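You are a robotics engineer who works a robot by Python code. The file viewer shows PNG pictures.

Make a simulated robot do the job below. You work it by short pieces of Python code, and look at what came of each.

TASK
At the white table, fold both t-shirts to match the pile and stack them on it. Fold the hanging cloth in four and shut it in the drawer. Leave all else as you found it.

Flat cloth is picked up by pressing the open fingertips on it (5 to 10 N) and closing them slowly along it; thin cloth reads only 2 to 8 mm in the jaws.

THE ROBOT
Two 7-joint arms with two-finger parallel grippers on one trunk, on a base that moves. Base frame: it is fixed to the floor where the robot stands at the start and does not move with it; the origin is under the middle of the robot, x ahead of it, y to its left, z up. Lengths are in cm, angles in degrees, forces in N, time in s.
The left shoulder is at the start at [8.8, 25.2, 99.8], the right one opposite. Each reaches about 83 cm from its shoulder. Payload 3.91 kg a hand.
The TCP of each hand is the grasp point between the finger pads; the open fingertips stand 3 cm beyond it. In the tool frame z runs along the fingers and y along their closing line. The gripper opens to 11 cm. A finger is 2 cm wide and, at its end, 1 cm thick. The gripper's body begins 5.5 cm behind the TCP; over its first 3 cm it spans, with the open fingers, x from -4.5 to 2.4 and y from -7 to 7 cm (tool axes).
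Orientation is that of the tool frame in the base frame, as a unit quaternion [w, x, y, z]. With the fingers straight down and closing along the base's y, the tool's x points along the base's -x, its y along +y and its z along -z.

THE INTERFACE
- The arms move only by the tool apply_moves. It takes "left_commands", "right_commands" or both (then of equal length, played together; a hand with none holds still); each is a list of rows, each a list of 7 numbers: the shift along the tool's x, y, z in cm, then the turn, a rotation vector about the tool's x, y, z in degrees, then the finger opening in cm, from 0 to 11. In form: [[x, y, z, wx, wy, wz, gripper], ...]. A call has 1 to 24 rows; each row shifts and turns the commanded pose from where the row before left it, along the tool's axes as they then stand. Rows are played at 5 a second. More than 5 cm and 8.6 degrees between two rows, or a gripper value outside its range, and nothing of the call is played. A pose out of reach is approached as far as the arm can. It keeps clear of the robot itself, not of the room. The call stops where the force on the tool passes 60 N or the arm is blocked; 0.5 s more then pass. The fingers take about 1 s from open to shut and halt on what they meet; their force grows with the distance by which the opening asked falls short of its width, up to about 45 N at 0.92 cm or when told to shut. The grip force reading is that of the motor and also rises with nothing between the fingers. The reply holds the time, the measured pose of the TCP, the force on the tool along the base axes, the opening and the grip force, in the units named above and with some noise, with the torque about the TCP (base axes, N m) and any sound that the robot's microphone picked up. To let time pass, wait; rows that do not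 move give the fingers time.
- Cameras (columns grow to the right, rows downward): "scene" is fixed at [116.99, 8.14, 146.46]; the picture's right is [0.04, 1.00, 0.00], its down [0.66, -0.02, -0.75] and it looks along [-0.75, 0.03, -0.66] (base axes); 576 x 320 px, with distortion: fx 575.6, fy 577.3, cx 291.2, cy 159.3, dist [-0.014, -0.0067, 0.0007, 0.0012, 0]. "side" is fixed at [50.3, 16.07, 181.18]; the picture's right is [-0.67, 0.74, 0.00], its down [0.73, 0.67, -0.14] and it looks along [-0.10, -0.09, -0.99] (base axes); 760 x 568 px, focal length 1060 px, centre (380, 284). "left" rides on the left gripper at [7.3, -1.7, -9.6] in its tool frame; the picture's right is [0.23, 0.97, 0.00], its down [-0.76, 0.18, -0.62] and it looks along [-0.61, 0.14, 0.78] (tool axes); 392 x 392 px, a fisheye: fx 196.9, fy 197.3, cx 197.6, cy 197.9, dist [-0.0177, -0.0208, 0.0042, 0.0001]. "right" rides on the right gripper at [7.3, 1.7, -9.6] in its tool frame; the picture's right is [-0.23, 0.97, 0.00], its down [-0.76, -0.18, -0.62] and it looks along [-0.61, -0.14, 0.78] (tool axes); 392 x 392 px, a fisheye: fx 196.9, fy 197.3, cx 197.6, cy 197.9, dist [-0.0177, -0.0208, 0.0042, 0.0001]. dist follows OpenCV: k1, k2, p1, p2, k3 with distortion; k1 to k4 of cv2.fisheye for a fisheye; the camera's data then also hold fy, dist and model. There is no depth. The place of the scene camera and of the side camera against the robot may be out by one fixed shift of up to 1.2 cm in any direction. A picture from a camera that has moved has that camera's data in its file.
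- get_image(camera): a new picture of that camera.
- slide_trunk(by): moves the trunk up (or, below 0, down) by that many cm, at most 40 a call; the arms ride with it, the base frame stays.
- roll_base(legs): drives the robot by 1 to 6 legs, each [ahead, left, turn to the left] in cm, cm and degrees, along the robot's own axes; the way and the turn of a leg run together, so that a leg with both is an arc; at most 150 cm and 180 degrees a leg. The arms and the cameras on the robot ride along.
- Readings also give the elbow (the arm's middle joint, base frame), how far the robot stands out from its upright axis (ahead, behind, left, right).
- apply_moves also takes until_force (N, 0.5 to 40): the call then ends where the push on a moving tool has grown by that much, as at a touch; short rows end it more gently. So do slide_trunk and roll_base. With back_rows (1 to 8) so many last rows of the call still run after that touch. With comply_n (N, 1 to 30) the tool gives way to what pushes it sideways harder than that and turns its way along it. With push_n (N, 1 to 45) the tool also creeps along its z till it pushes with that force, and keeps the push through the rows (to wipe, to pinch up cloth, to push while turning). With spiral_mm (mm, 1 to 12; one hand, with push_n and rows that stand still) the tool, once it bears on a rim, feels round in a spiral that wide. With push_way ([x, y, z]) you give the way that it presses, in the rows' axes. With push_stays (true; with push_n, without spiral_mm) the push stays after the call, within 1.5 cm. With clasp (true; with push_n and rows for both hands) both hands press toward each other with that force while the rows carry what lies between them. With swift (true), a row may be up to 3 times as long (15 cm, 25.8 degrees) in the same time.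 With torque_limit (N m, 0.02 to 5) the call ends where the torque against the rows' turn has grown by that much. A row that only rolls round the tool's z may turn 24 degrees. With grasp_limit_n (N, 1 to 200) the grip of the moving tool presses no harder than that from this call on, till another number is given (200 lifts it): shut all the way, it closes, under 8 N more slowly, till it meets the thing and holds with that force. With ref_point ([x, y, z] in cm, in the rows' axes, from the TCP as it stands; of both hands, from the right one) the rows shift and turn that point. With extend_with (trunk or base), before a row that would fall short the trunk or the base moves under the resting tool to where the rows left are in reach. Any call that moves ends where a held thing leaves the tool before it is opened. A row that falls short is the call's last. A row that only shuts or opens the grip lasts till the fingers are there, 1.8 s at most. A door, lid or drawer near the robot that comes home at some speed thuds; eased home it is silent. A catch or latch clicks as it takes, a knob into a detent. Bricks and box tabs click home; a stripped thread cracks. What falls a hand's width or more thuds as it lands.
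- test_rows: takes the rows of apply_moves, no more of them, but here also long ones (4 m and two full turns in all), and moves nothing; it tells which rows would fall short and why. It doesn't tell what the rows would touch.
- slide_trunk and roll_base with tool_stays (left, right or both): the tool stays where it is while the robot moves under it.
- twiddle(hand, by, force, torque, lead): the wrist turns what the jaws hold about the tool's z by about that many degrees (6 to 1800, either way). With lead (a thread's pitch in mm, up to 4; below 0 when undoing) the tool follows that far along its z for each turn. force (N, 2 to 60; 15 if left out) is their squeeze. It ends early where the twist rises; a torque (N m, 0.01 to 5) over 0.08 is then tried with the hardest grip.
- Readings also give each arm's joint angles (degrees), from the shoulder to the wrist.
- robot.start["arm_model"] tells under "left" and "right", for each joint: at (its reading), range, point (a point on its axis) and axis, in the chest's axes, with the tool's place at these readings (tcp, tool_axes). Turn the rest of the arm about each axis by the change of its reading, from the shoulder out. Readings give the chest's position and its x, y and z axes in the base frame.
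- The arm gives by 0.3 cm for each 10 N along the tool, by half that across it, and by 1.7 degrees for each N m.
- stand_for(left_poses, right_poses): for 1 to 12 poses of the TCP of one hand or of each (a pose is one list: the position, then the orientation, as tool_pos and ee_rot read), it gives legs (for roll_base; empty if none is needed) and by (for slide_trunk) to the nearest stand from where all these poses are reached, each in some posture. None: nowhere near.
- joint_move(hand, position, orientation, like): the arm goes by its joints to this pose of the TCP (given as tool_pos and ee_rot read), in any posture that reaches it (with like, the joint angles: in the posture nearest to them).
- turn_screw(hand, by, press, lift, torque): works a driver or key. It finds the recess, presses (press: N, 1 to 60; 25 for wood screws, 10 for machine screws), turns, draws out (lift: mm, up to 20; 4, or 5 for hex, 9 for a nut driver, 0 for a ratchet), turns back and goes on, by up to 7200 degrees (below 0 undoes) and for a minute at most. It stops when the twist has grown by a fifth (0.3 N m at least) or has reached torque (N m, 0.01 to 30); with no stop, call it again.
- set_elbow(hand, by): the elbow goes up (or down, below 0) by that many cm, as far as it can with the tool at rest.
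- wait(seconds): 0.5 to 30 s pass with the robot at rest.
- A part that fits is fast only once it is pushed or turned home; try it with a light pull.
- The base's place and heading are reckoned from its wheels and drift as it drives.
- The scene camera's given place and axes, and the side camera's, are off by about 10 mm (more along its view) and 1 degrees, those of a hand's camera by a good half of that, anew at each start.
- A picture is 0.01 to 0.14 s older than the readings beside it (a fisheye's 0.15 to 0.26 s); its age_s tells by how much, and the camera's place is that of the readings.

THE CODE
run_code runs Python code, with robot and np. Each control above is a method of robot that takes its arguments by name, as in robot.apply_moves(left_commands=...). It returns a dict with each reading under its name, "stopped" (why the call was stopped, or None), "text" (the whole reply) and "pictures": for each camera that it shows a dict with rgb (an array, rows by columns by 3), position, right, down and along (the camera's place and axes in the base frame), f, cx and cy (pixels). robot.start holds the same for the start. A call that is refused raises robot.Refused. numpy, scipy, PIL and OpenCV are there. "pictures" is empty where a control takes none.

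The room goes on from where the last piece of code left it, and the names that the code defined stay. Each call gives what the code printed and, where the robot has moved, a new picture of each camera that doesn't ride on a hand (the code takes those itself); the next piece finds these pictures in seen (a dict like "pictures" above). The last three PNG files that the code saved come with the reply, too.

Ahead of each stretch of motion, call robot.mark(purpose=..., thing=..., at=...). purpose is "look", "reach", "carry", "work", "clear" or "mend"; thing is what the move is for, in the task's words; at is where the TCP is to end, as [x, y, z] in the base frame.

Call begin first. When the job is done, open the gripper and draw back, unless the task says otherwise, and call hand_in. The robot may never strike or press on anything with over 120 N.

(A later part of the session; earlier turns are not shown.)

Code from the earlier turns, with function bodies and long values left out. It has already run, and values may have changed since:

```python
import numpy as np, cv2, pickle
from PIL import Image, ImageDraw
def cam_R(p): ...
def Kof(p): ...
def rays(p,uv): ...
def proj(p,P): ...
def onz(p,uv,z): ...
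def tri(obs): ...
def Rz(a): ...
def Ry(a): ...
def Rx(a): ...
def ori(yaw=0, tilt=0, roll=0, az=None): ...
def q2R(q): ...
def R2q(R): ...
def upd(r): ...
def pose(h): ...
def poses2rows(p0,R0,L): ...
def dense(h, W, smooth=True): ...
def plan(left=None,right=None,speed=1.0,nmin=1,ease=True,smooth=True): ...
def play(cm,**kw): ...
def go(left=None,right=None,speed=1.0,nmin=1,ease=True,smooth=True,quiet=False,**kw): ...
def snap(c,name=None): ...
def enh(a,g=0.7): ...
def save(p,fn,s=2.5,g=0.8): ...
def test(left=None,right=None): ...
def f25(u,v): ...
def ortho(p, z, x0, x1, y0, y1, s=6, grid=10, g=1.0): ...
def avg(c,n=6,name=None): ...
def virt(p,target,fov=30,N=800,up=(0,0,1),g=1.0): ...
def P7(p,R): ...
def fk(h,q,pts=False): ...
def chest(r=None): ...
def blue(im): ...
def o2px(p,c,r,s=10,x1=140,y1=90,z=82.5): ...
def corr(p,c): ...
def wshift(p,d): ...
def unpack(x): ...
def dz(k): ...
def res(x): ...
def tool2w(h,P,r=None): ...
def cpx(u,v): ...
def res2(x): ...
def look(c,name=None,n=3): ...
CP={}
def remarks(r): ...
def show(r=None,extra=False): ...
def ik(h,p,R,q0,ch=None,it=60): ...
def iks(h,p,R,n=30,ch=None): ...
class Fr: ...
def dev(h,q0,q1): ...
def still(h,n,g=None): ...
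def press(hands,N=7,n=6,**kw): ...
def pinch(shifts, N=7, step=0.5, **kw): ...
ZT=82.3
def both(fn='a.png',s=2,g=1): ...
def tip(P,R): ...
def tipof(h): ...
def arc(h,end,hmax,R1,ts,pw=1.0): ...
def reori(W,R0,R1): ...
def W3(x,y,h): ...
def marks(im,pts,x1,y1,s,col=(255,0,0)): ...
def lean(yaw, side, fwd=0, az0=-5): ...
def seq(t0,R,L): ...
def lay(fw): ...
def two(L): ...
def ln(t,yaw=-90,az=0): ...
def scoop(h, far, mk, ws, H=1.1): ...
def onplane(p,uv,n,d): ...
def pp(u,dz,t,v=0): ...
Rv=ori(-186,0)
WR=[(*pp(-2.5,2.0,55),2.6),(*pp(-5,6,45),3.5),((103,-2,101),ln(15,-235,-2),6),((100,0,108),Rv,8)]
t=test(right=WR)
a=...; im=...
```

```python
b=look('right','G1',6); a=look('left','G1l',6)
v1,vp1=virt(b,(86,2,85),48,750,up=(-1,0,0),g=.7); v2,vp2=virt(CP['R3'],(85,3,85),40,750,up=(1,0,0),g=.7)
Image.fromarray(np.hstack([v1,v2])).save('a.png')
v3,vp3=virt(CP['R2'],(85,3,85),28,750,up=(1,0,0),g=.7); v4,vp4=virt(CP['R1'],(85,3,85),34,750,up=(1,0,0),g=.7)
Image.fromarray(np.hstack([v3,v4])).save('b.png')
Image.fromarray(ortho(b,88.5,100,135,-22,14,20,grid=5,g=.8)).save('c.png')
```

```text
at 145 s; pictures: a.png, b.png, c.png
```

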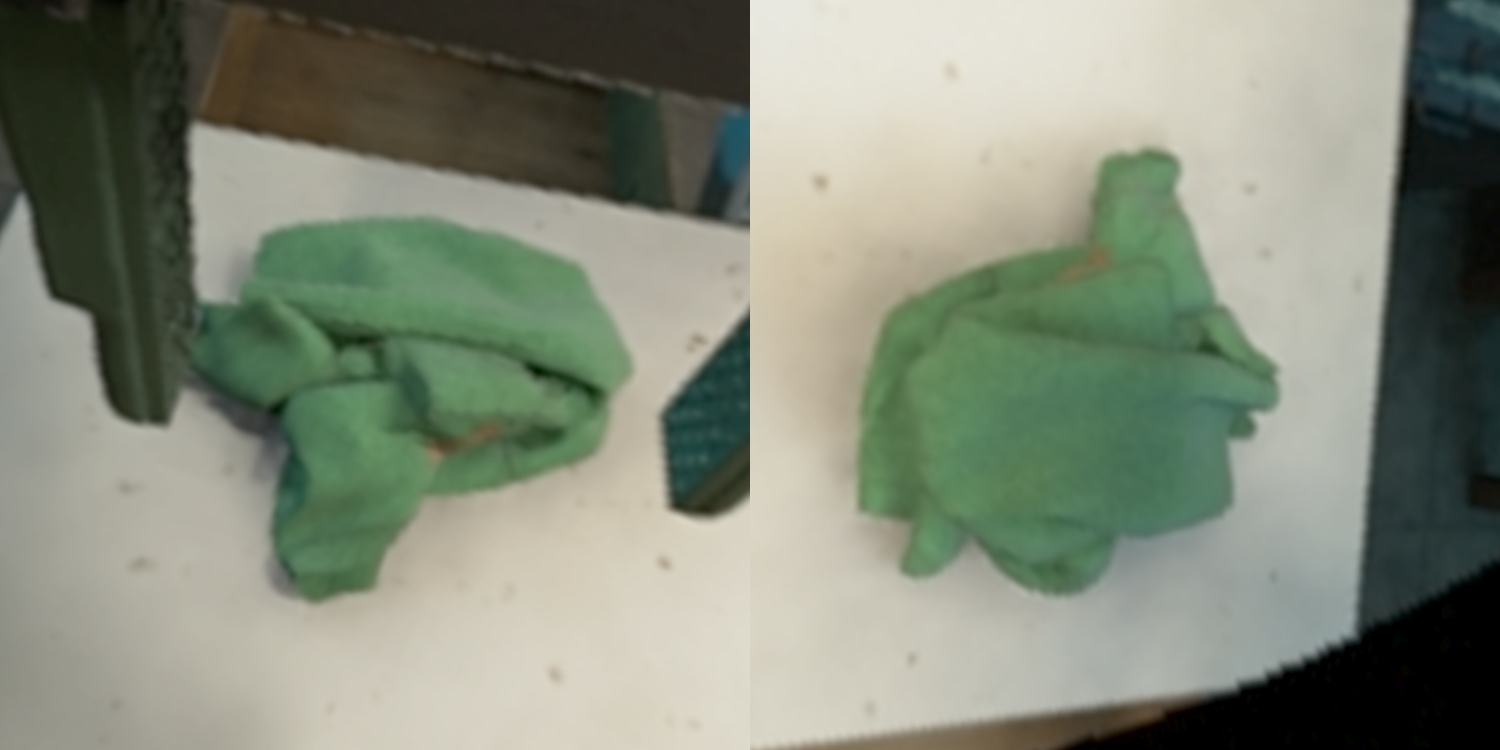

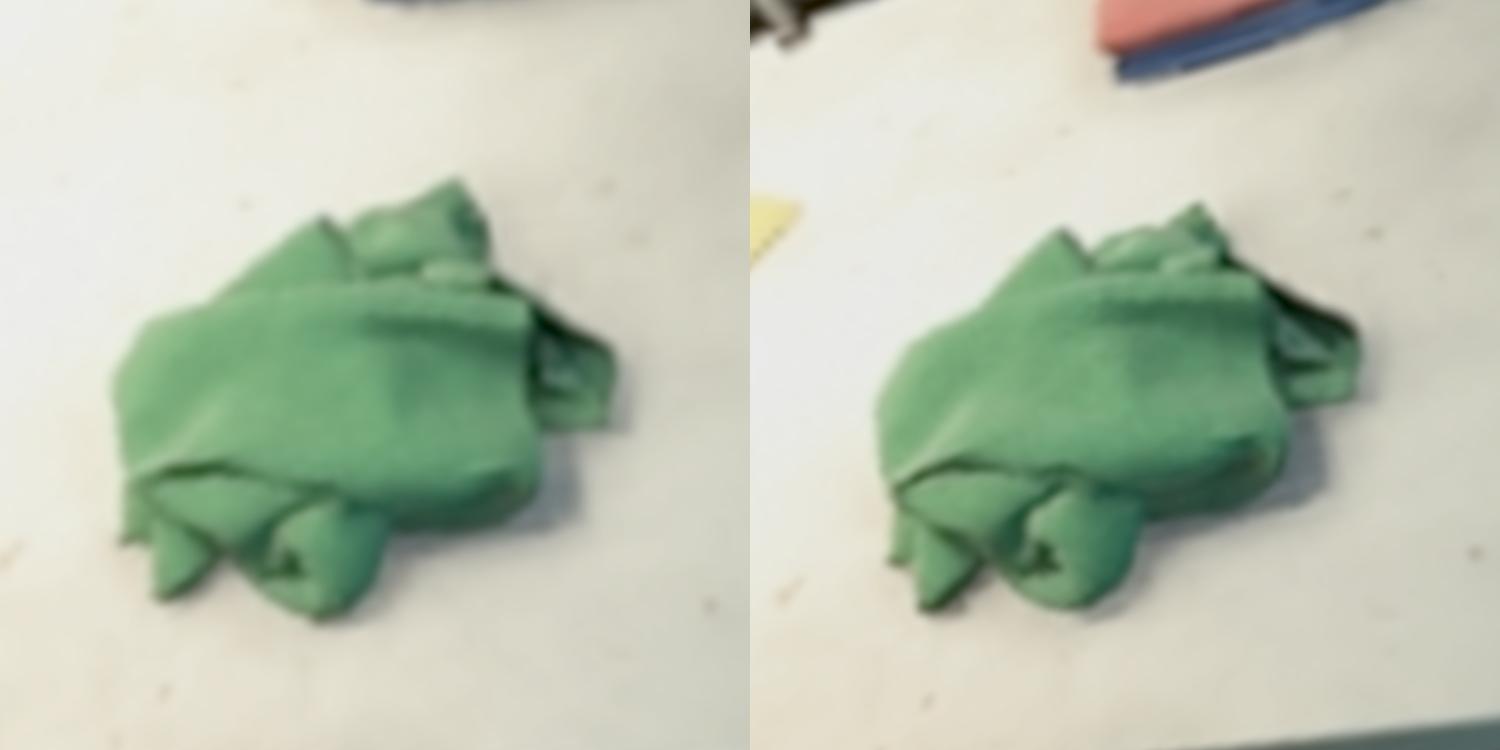

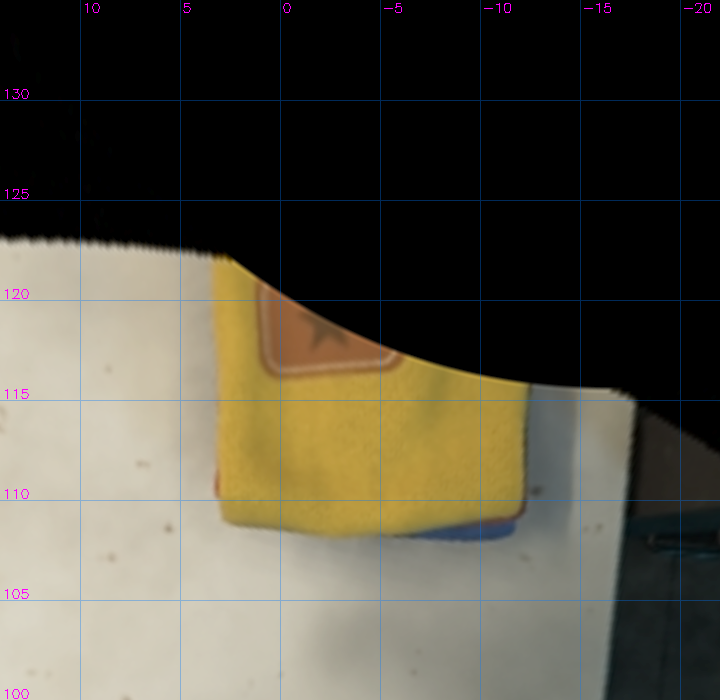

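```python
print(tri([(vp1,(335,590)),(vp2,(390,157))]))
robot.mark(purpose="reach",thing="green t-shirt, sleeve",at=[93,0,86])
go(right=[((93.5,0,96),ori(-186),7)])
b=look('right','G2',5); save(b,'a.png',s=2.5,g=.7)
Image.fromarray(marks(ortho(b,ZT+1.5,72,102,-14,16,28,grid=5,g=.7),[tipof('right')],102,16,28)).save('b.png')
```

```text
(array([95.4 ,  0.64, 82.88]), [0.05, 0.05])
t 145.7 stopped: None
  left [ 99.95  45.09 104.06] z [ 0.19 -0.72 -0.67] y [ 0.97  0.26 -0.  ] F [-0.6, -0.5, -0.1] w 8.9 gf 0.0
  right [93.56  0.02 95.96] z [-0. -0. -1.] y [-0.11 -0.99  0.  ] F [-0.1, -0.3, 0.2] w 7.01 gf 0.1
  >> ["right joints allow a turn about the tool's z of: [140.0, -200.0]"]
at 146 s; pictures: scene, side, a.png, b.png
```

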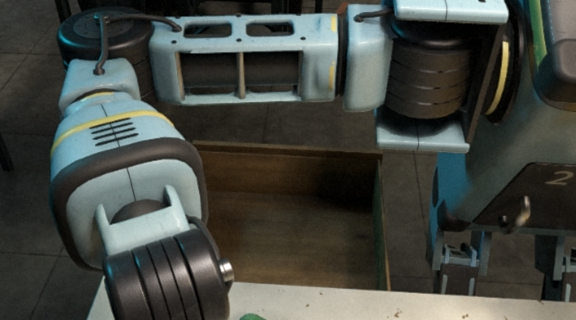

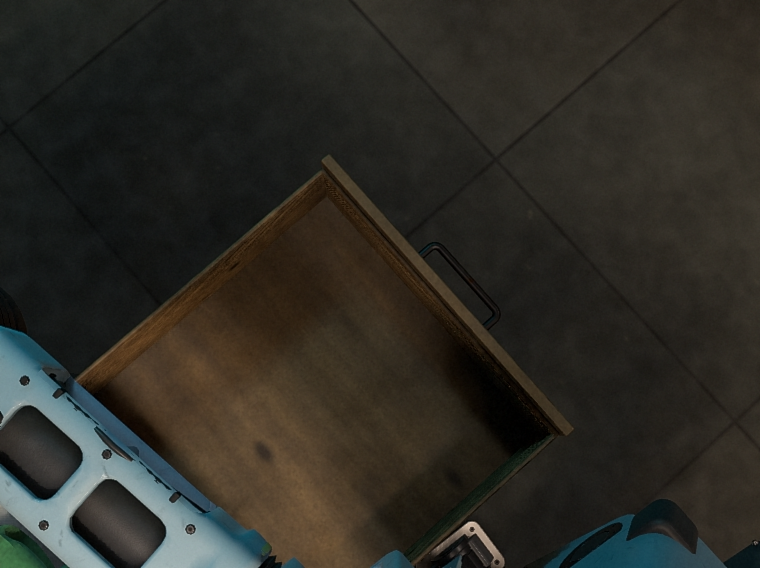

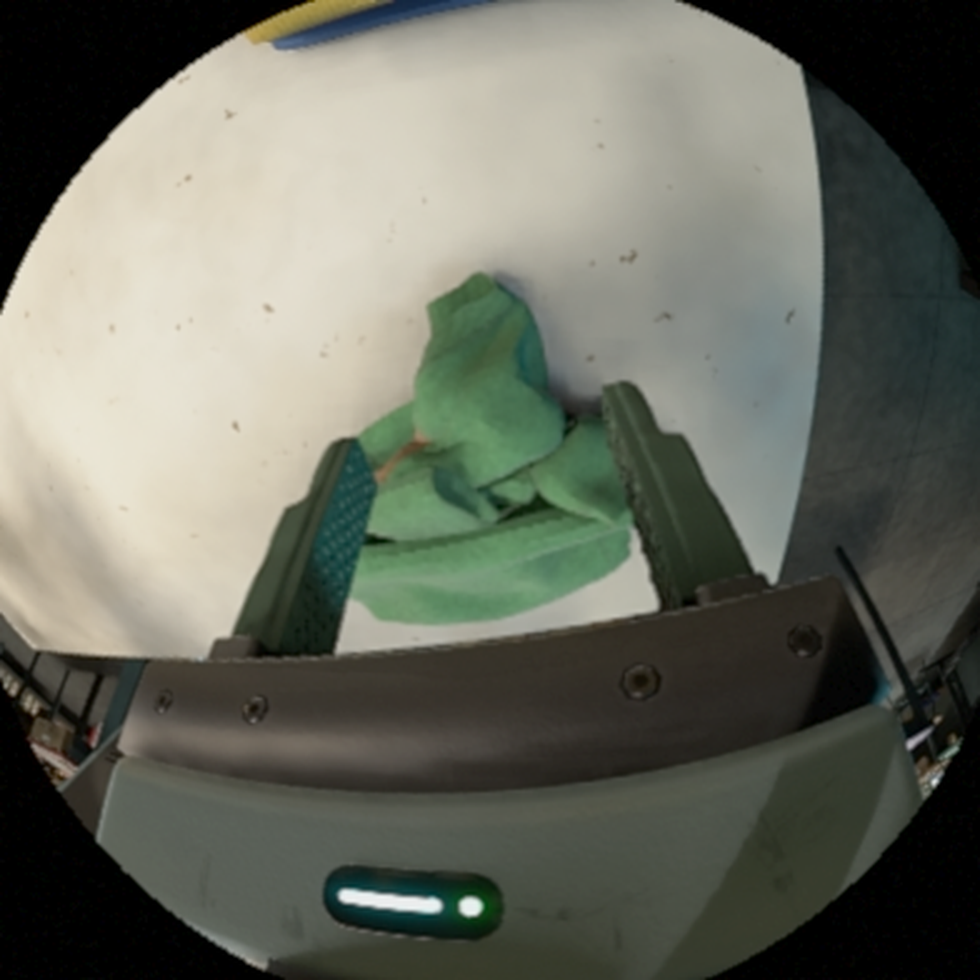

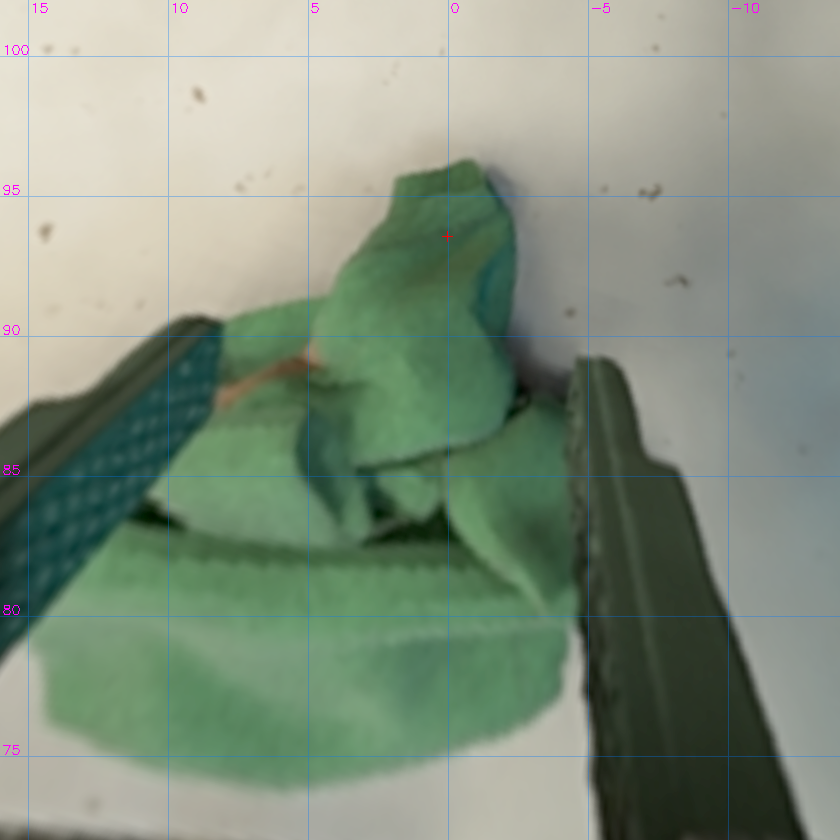

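```python
go(right=[(tip(W3(94.3,-0.1,1.0),ori(-182)),ori(-182),6.5)],speed=.6,quiet=True)
press(['right'],5,6)
pinch({'right':np.zeros(3)},N=5,step=.7)
save(look('right'),'a.png',s=2,g=.7)
```

```text
t 148.6 stopped: None
  left [ 99.92  45.07 104.06] z [ 0.19 -0.72 -0.67] y [ 0.97  0.26 -0.  ] F [-0.7, -0.7, -0.2] w 8.9 gf 0.1
  right [94.34 -0.06 85.23] z [ 0.  0. -1.] y [-0.03 -1.   -0.  ] F [-0.2, 0.0, 0.0] w 6.39 gf 0.1
  >> ["right joints allow a turn about the tool's z of: [140.0, -190.0]"]
t 152.5 stopped: None
  left [ 99.89  45.1  104.08] z [ 0.19 -0.72 -0.67] y [ 0.97  0.26 -0.  ] F [-0.6, -0.5, 0.1] w 8.9 gf 0.2
  right [94.3   0.03 85.16] z [ 0.  0. -1.] y [-0.04 -1.   -0.  ] F [-0.7, -0.3, 5.3] w 0.43 gf 45.1
  >> ["right joints allow a turn about the tool's z of: [140.0, -190.0]"]
at 153 s; pictures: scene, side, a.png
```

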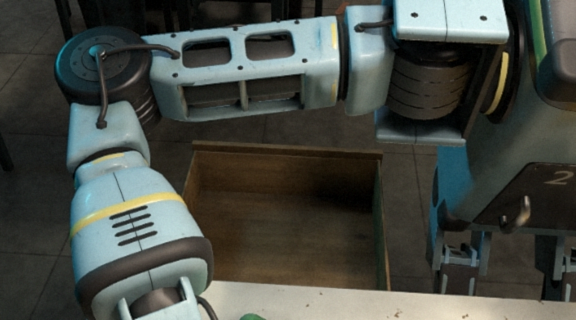

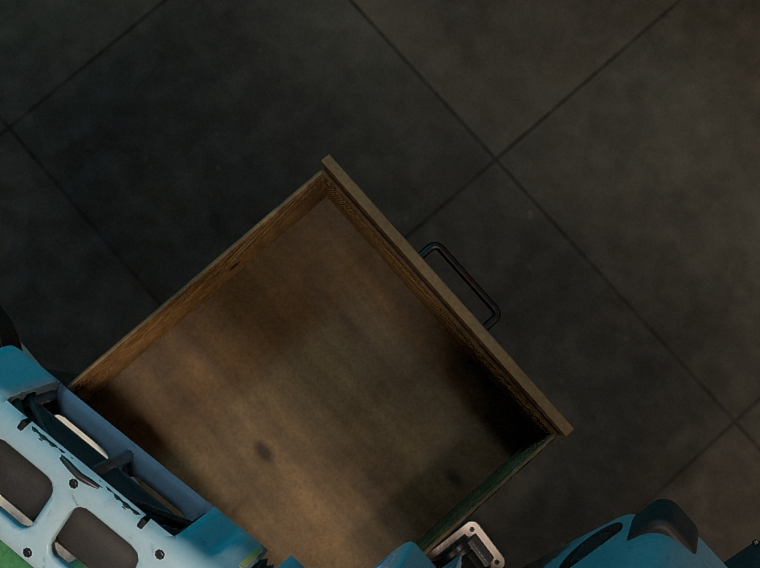

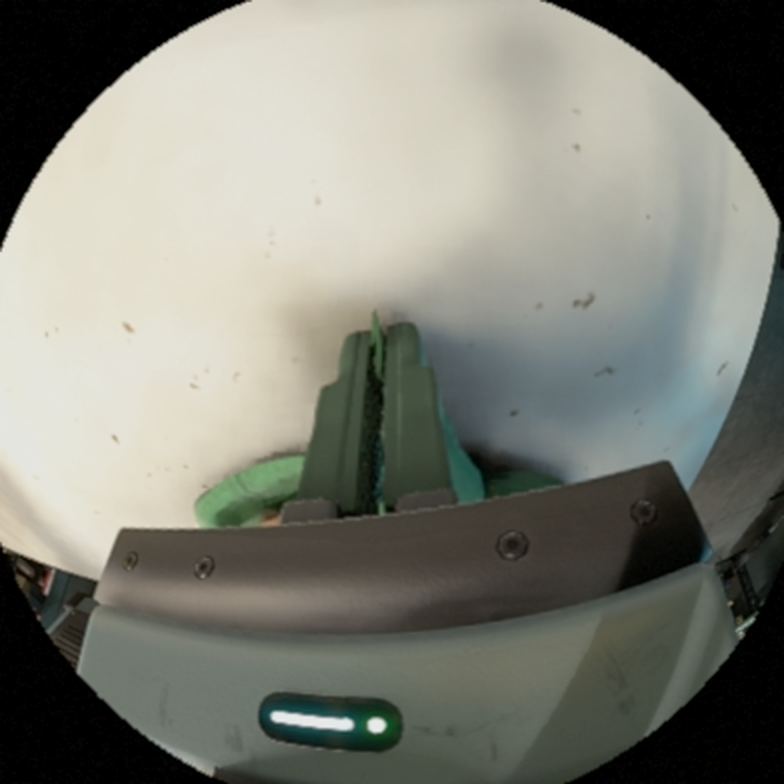

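```python
robot.mark(purpose="work",thing="green t-shirt, lift to let it unfold",at=[105,18,139])
WR=[((92,2,103),ori(-175)),((96,9,122),ori(-150,15,az=0)),((105,18,139),ori(-120,45,az=0))]
Rl=ori(-85,75,az=-85)
WL=[((100,50,108),ori(-80,55,az=-80),9),((102,57,112),ori(-85,68,az=-85),9),((103,62,116),Rl,9)]
t=test(right=WR,left=WL)
if 'every row' in t['text']:
    go(right=WR,left=WL,speed=.7); upd(robot.wait(seconds=1)); a,b=both(g=.7)
    im,vp=virt(a,(105,18,110),72,1000,g=.7); Image.fromarray(im).save('b.png')
```

```text
every row is in reach
t 157.2 stopped: None
  left [103.1   61.89 116.06] z [ 0.08 -0.96 -0.26] y [ 1.    0.09 -0.  ] F [0.0, -1.0, 0.0] w 8.9 gf 0.0
  right [104.86  17.98 138.86] z [ 0.71  0.   -0.7 ] y [ 0.61 -0.5   0.62] F [-1.5, 0.3, 0.4] w 0.4 gf 45.6
  >> ["left joints allow a turn about the tool's z of: [150.0, -230.0]", "right joints allow a turn about the tool's z of: [190.0, -150.0]"]
at 159 s; pictures: scene, side, a.png, b.png
```

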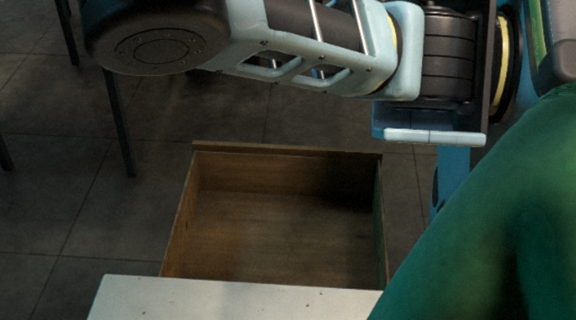

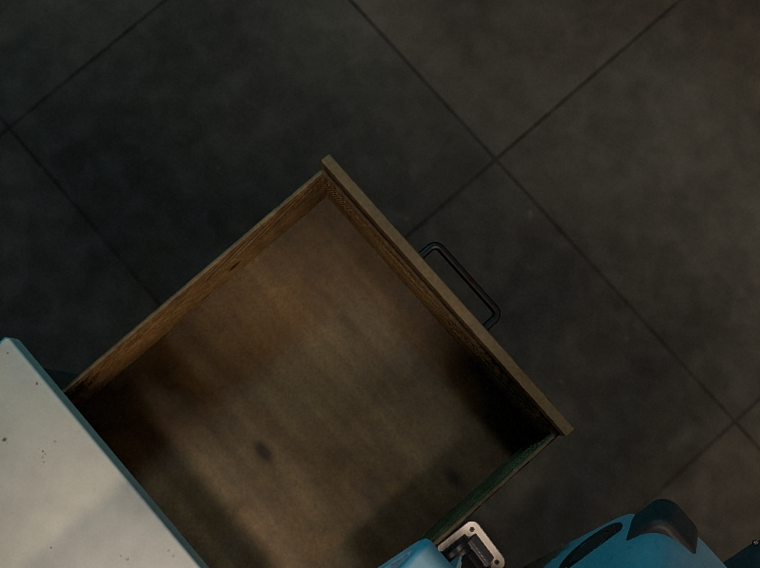

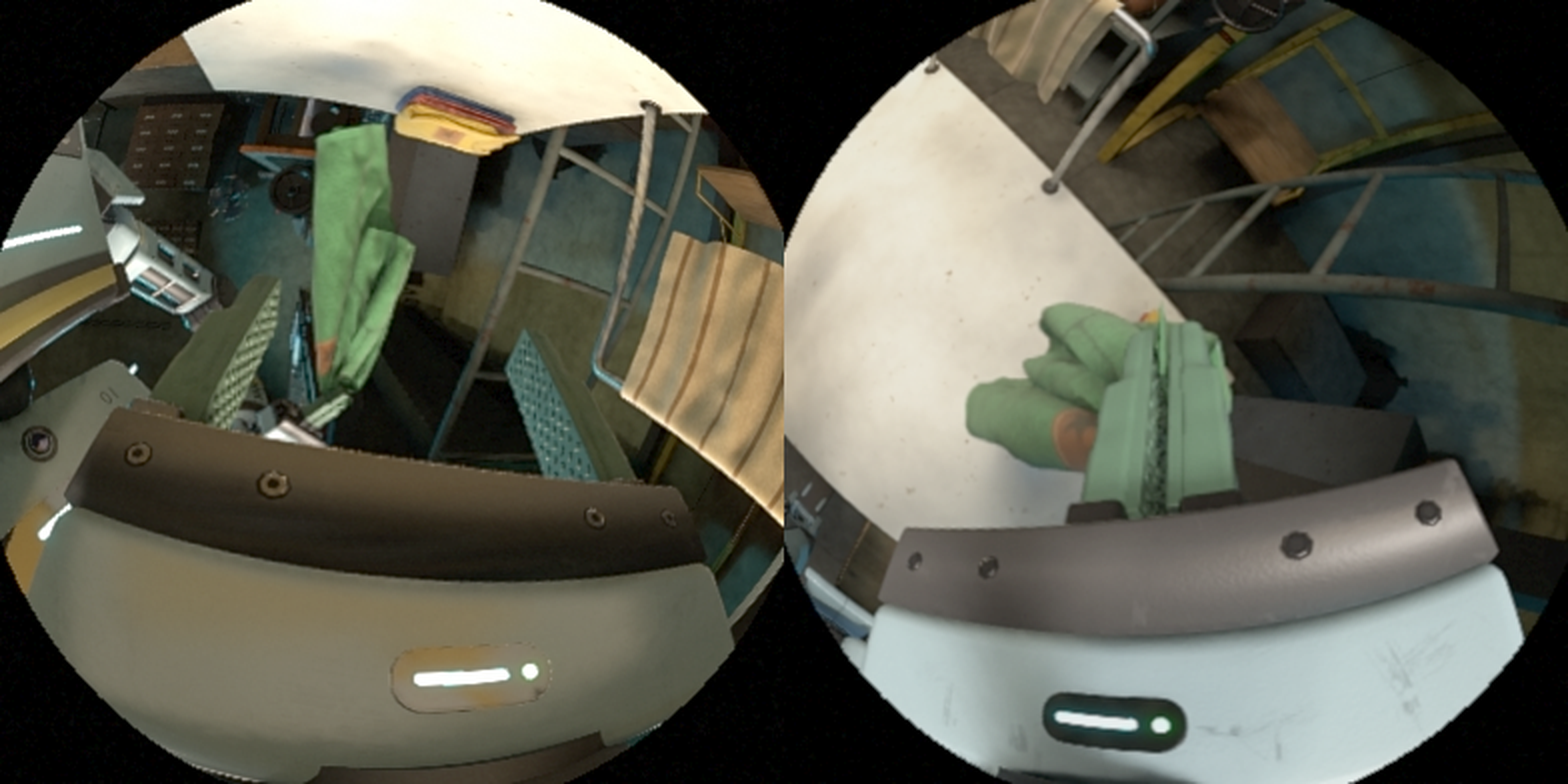

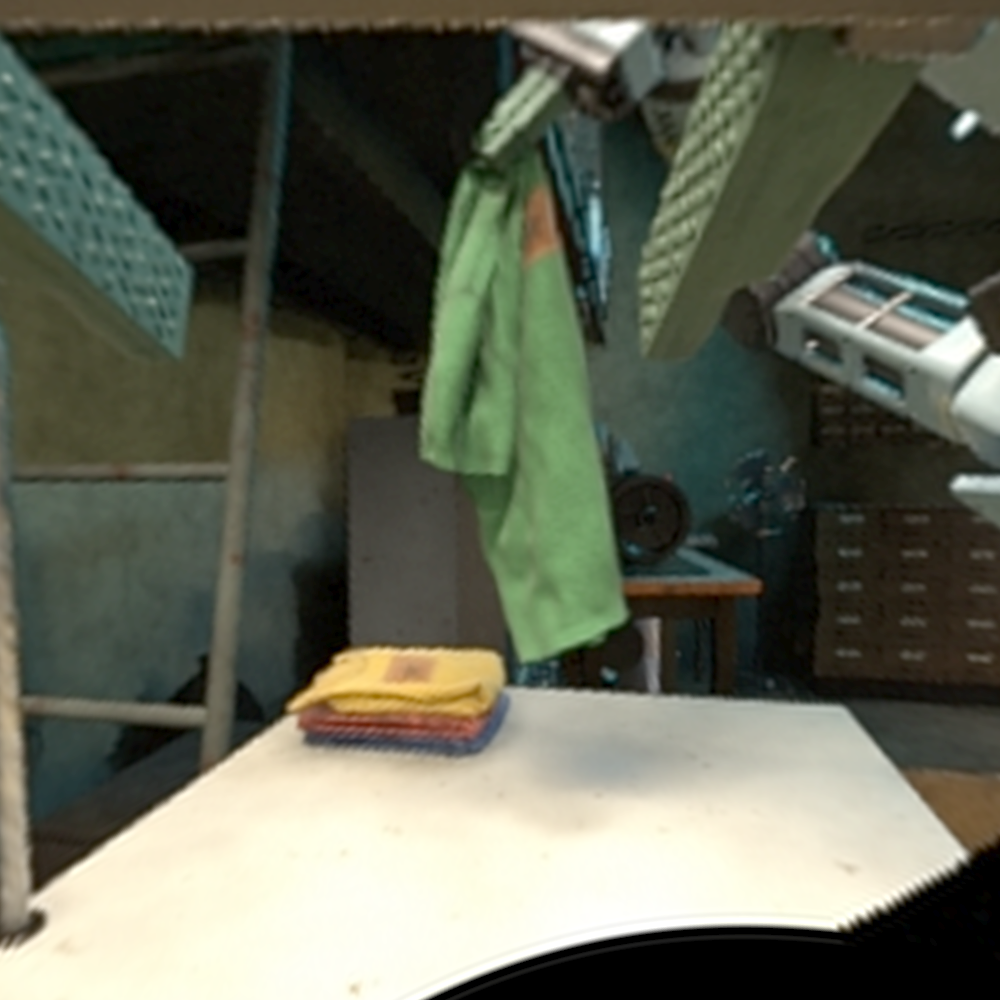

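```python
a=look('left','H1l',8); b=look('right','H1r',8)
im,vp=virt(a,(106,20,116),52,900,g=.8); im2,vq=virt(b,(106,21,115),60,900,up=(1,0,0),g=.9)
Image.fromarray(np.hstack([im,im2])).save('b.png')
print(a['position'],b['position'],tipof('right'))
```

```text
[100.23  72.64 112.22] [102.47  23.04 149.11] [106.97  17.97 136.74]
at 159 s; pictures: b.png
```

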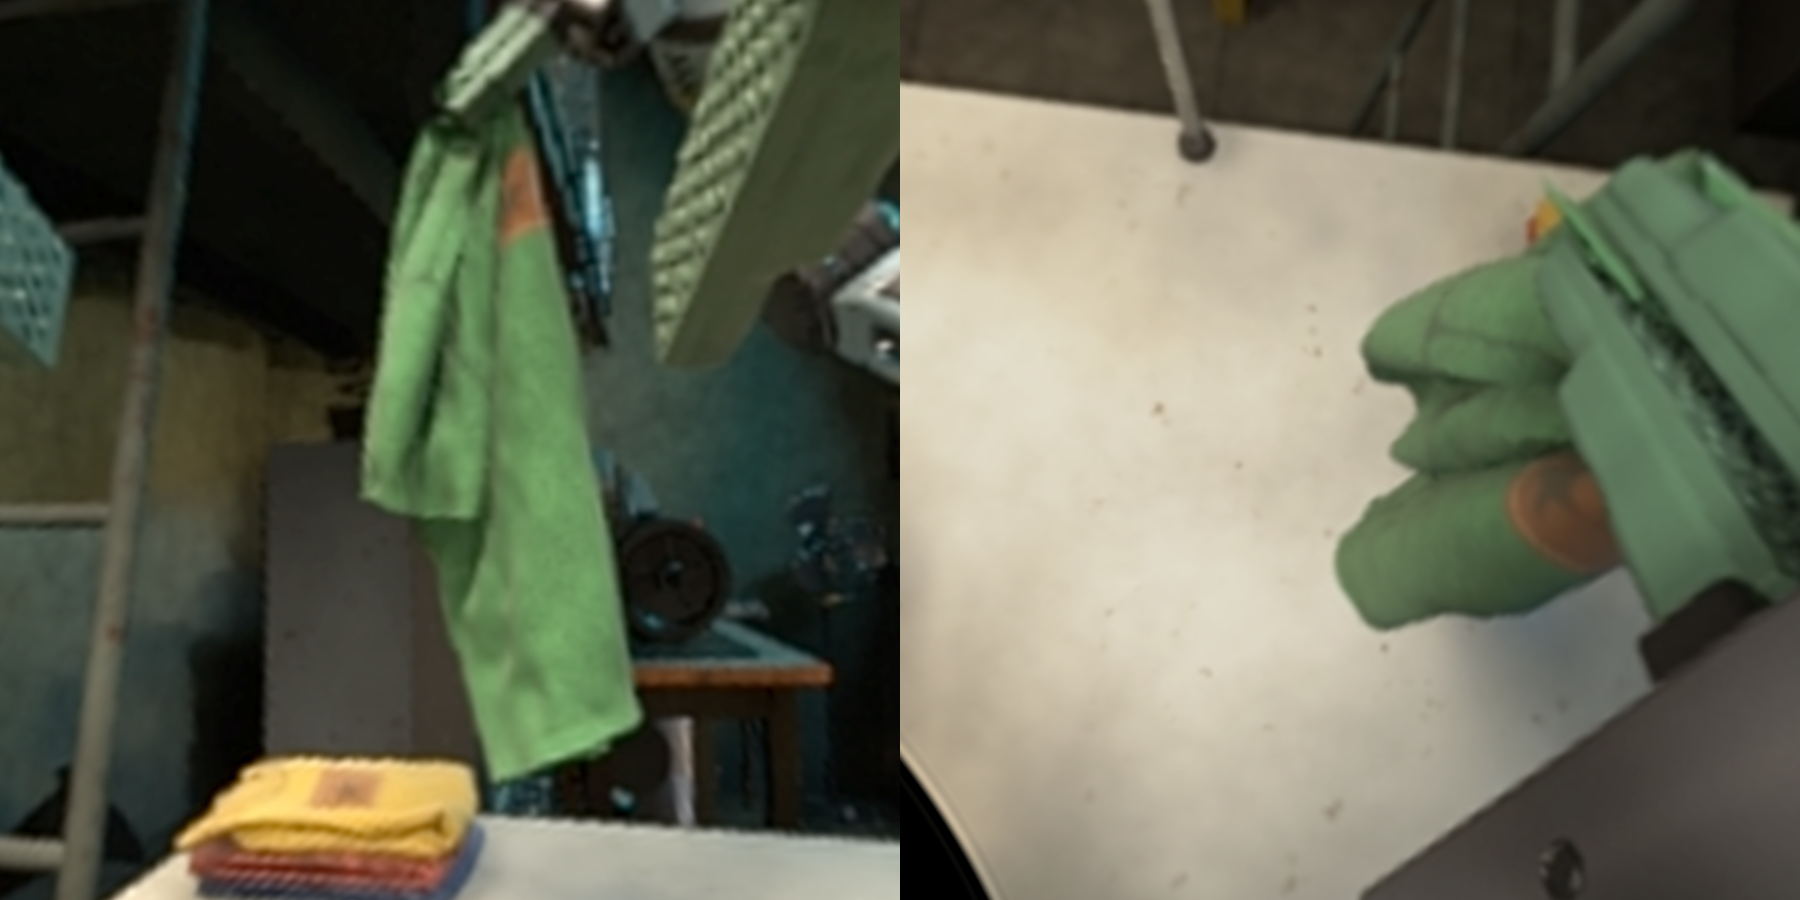

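```python
print('cuff top',tri([(vp,(385,500)),(vq,(465,350))]))
print('cuff low',tri([(vp,(470,518)),(vq,(493,452))]))
print('shoulder',tri([(vp,(415,278)),(vq,(535,335))]))
print('hem',tri([(vp,(635,715)),(vq,(470,620))]), tri([(vp,(560,760)),(vq,(437,565))]))
print('tip',onplane(vp,[(445,100)],(0,1,0),18))
```

```text
cuff top (array([110.33,  20.1 , 113.26]), [0.57, 0.57])
cuff low (array([105.59,  18.72, 112.15]), [0.62, 0.62])
shoulder (array([108.25,  19.11, 126.37]), [0.06, 0.06])
hem (array([ 96.34,  18.98, 100.98]), [0.7, 0.7]) (array([100.07,  20.87,  98.92]), [0.21, 0.21])
tip [[106.53  18.   137.7 ]]
at 159 s; pictures: none, as the robot has not moved
```

```python
robot.mark(purpose="reach",thing="green t-shirt, first cuff",at=[110,20.5,115.3])
Rg=ori(-88,88,az=-88)
t=test(left=[(tip((109.8,28,115.5),Rg),Rg,5.5),(tip((110.2,17.5,115.3),Rg),Rg)])
if 'every row' in t['text']:
    go(left=[(tip((109.8,28,115.5),Rg),Rg,5.5)]); a,b=both(g=.8)
    im,vp=virt(a,(110,20,116),70,800,g=.8); im2,vq=virt(b,(108,23,115),50,800,up=(1,0,0),g=.9)
    for v_,i_ in ((vp,im),(vq,im2)):
        for P in [(110.3,20.1,113.3),tipof('left')+Rg[:,1]*2.75,tipof('left')-Rg[:,1]*2.75]:
            cv2.drawMarker(i_,tuple(int(x) for x in proj(v_,P)[0]),(255,0,0),cv2.MARKER_CROSS,14,1)
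    Image.fromarray(np.hstack([im,im2])).save('b.png')
```

```text
every row is in reach
t 161.2 stopped: None
  left [109.74  31.   115.68] z [ 0.03 -1.   -0.03] y [ 1.    0.03 -0.  ] F [0.4, -0.8, 0.2] w 5.49 gf 0.1
  right [104.82  17.94 138.88] z [ 0.71  0.   -0.7 ] y [ 0.61 -0.5   0.61] F [-1.3, 0.7, 0.6] w 0.4 gf 45.4
  >> ["left joints allow a turn about the tool's z of: [150.0, -240.0]"]
at 162 s; pictures: scene, side, a.png, b.png
```

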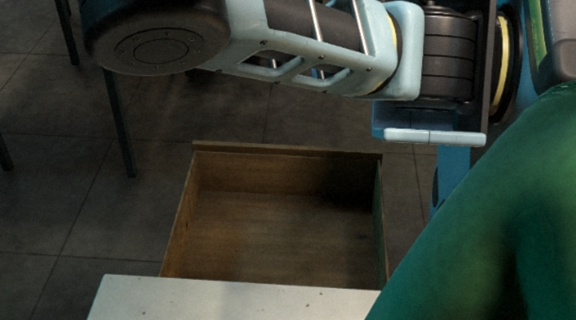

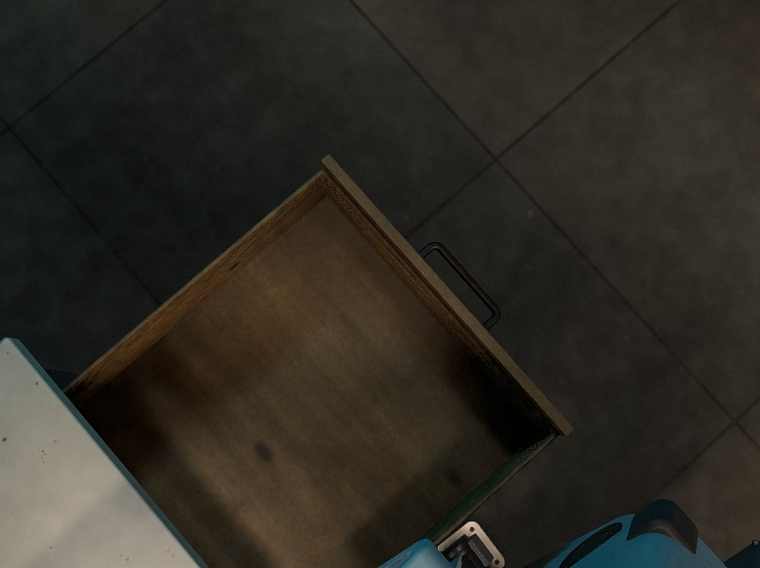

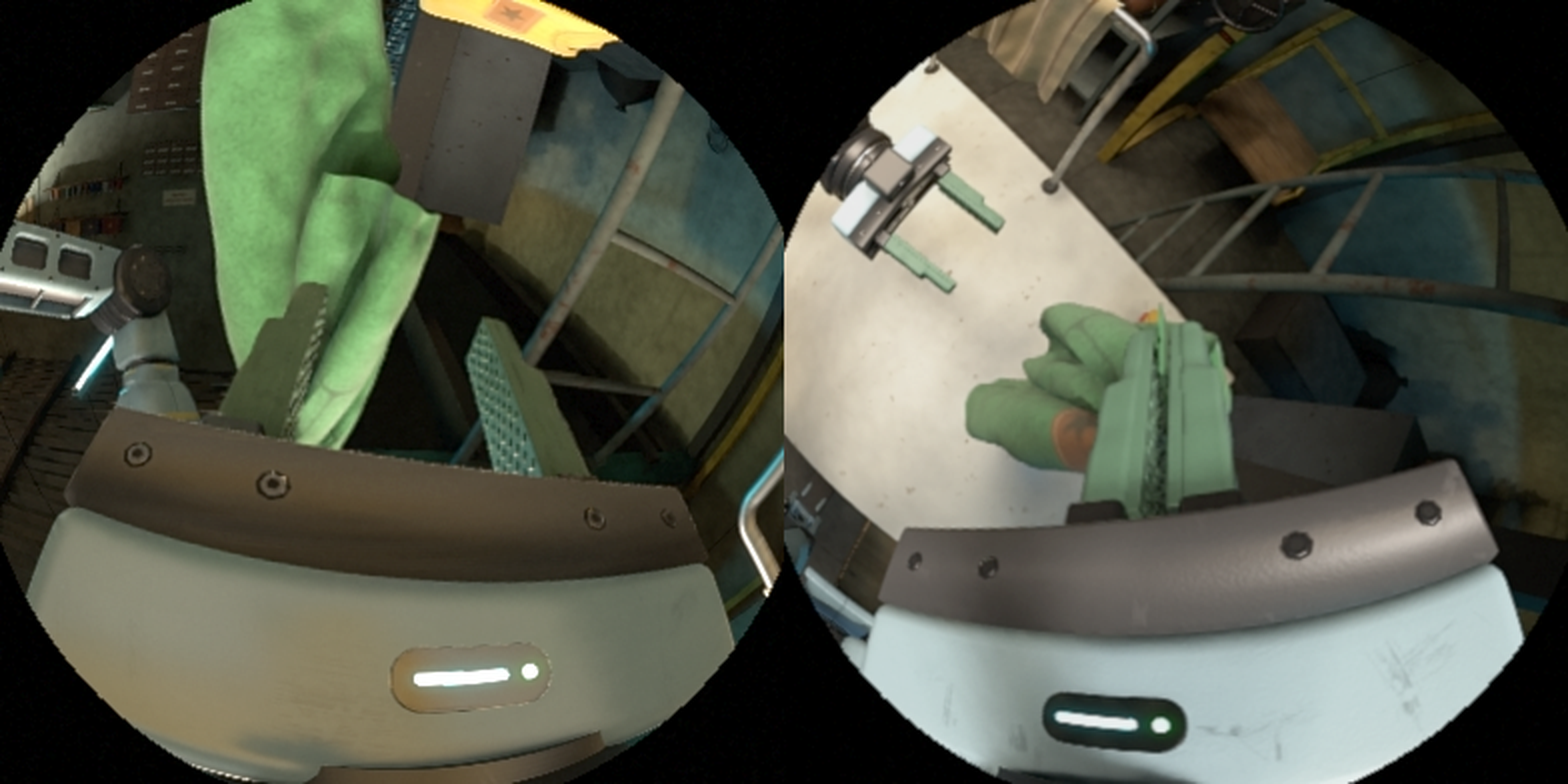

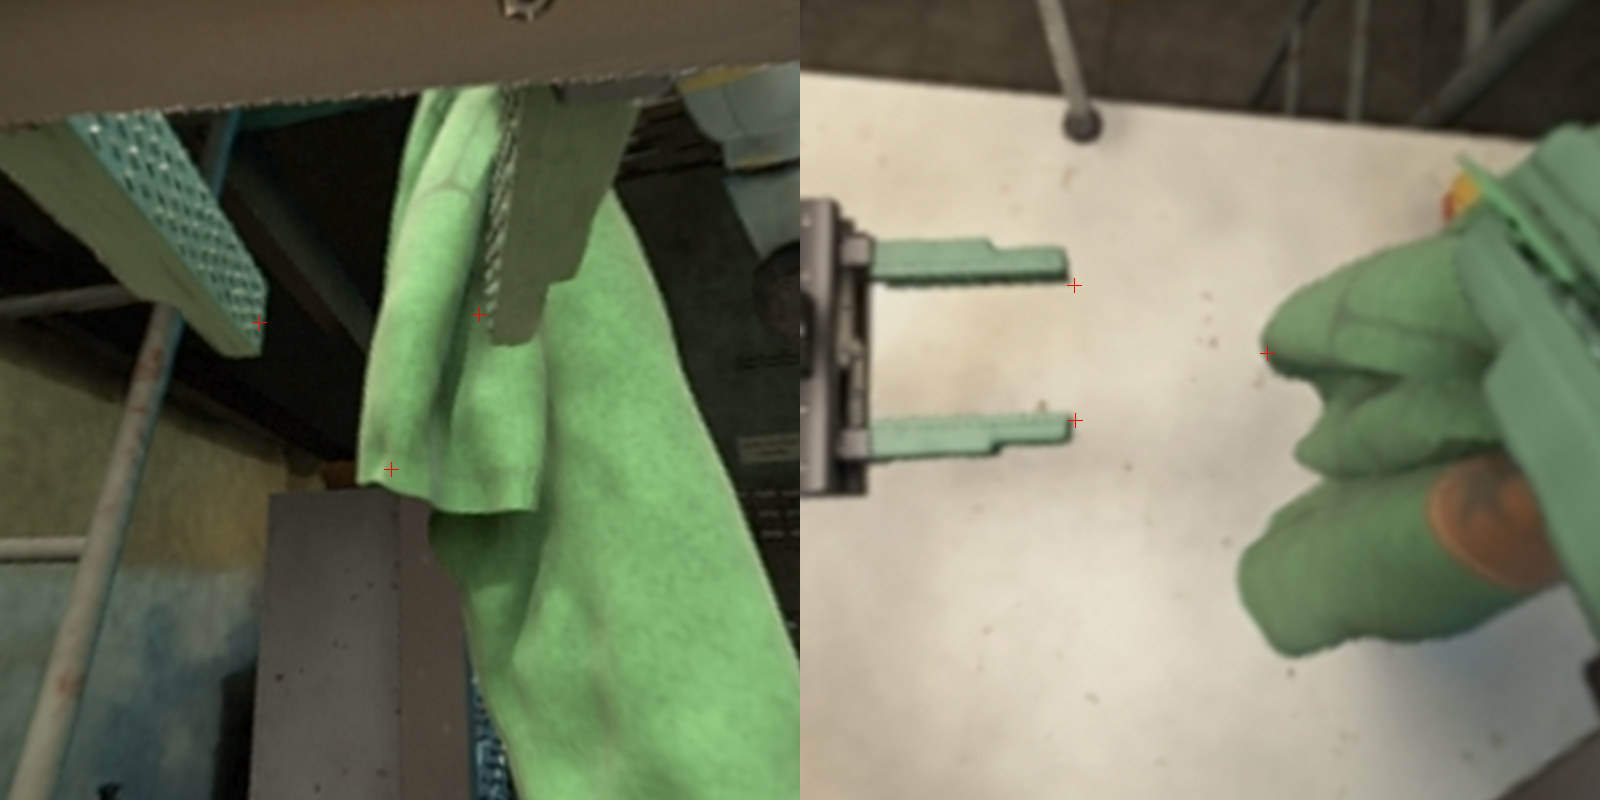

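```python
go(left=[(tip((110.4,22,114.8),Rg),Rg,4.8),(tip((110.5,17.4,114.7),Rg),Rg,4.6)],speed=.5,quiet=True)
go(left=[(pose('left')[0],Rg,0)],nmin=4,ease=False,quiet=True); r=play({'left_commands':still('left',2)}); show(r)
a,b=both(g=.8)
```

```text
t 164.9 stopped: None
  left [110.47  20.42 114.78] z [ 0.04 -1.   -0.04] y [ 1.    0.04 -0.  ] F [-0.3, -0.6, 0.5] w 0.28 gf 9.4
  right [104.81  17.93 138.88] z [ 0.71  0.   -0.7 ] y [ 0.61 -0.5   0.61] F [-1.4, 0.7, 0.4] w 0.4 gf 45.1
  >> ["left joints allow a turn about the tool's z of: [150.0, -240.0]"]
at 165 s; pictures: scene, side, a.png
```

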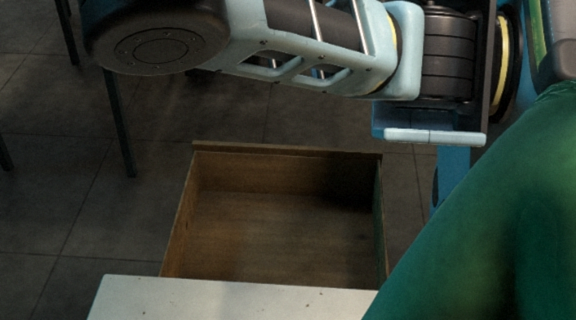

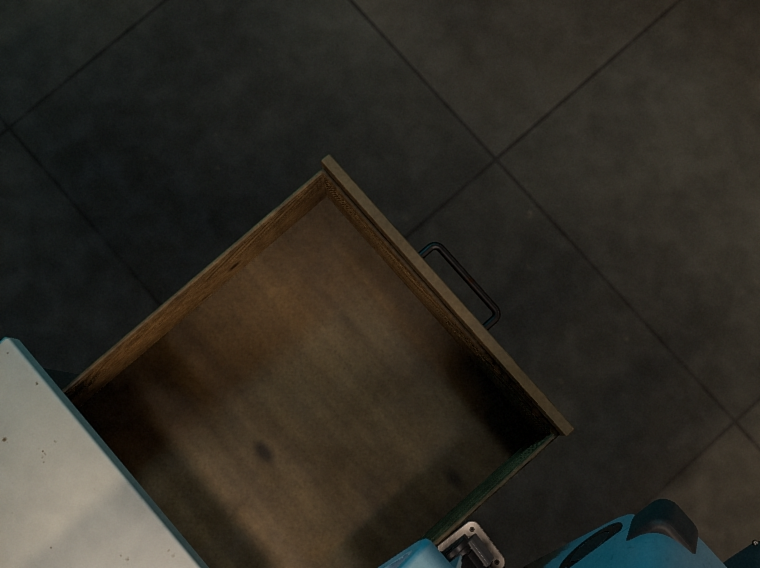

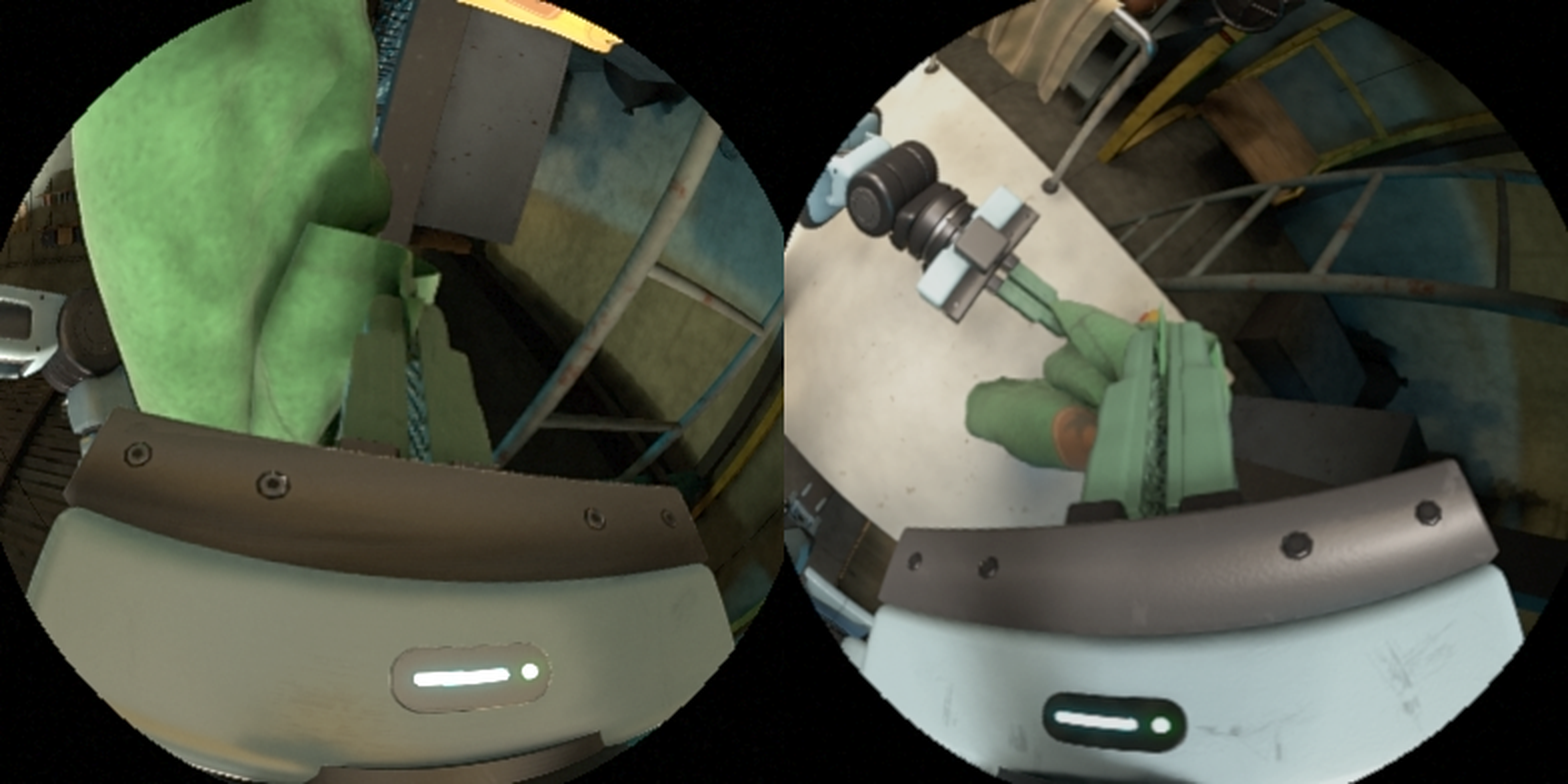

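```python
robot.mark(purpose="work",thing="green t-shirt, hang it from the first cuff",at=[110,52,140])
def lt(P,t): R=ori(-90,t,az=-90); return (tip(P,R),R)
Rr=pose('right')[1]
WL=[lt((110,30,119),75),lt((109,39,129),58),lt((110,50,139),48)]
WR=[(tip((107,19,136),Rr),Rr),(tip((107.5,22,135),Rr),Rr),(tip((108.5,32,128),ori(-105,40,az=30)),ori(-105,40,az=30))]
Rv=ori(-90,85,az=90)
WR2=[(tip((107,24,131),ori(-100,45,az=50)),ori(-100,45,az=50),7),(tip((107,14,112),Rv),Rv,7)]
t=test(left=WL+[WL[-1]]*2,right=WR+WR2)
if 'every row' in t['text']:
    go(left=WL,right=WR,speed=.6); a,b=both(g=.8)
```

```text
every row is in reach
t 168.6 stopped: None
  left [109.97  52.25 140.9 ] z [-0.   -0.75 -0.67] y [ 1. -0.  0.] F [-0.6, -3.2, -2.7] w 0.28 gf 9.1
  right [106.79  31.19 130.31] z [ 0.56  0.33 -0.76] y [ 0.82 -0.34  0.46] F [0.0, 3.3, 2.7] w 0.4 gf 44.9
  >> ["left joints allow a turn about the tool's z of: [150.0, -210.0]", "right joints allow a turn about the tool's z of: [180.0, -160.0]"]
at 170 s; pictures: scene, side, a.png
```

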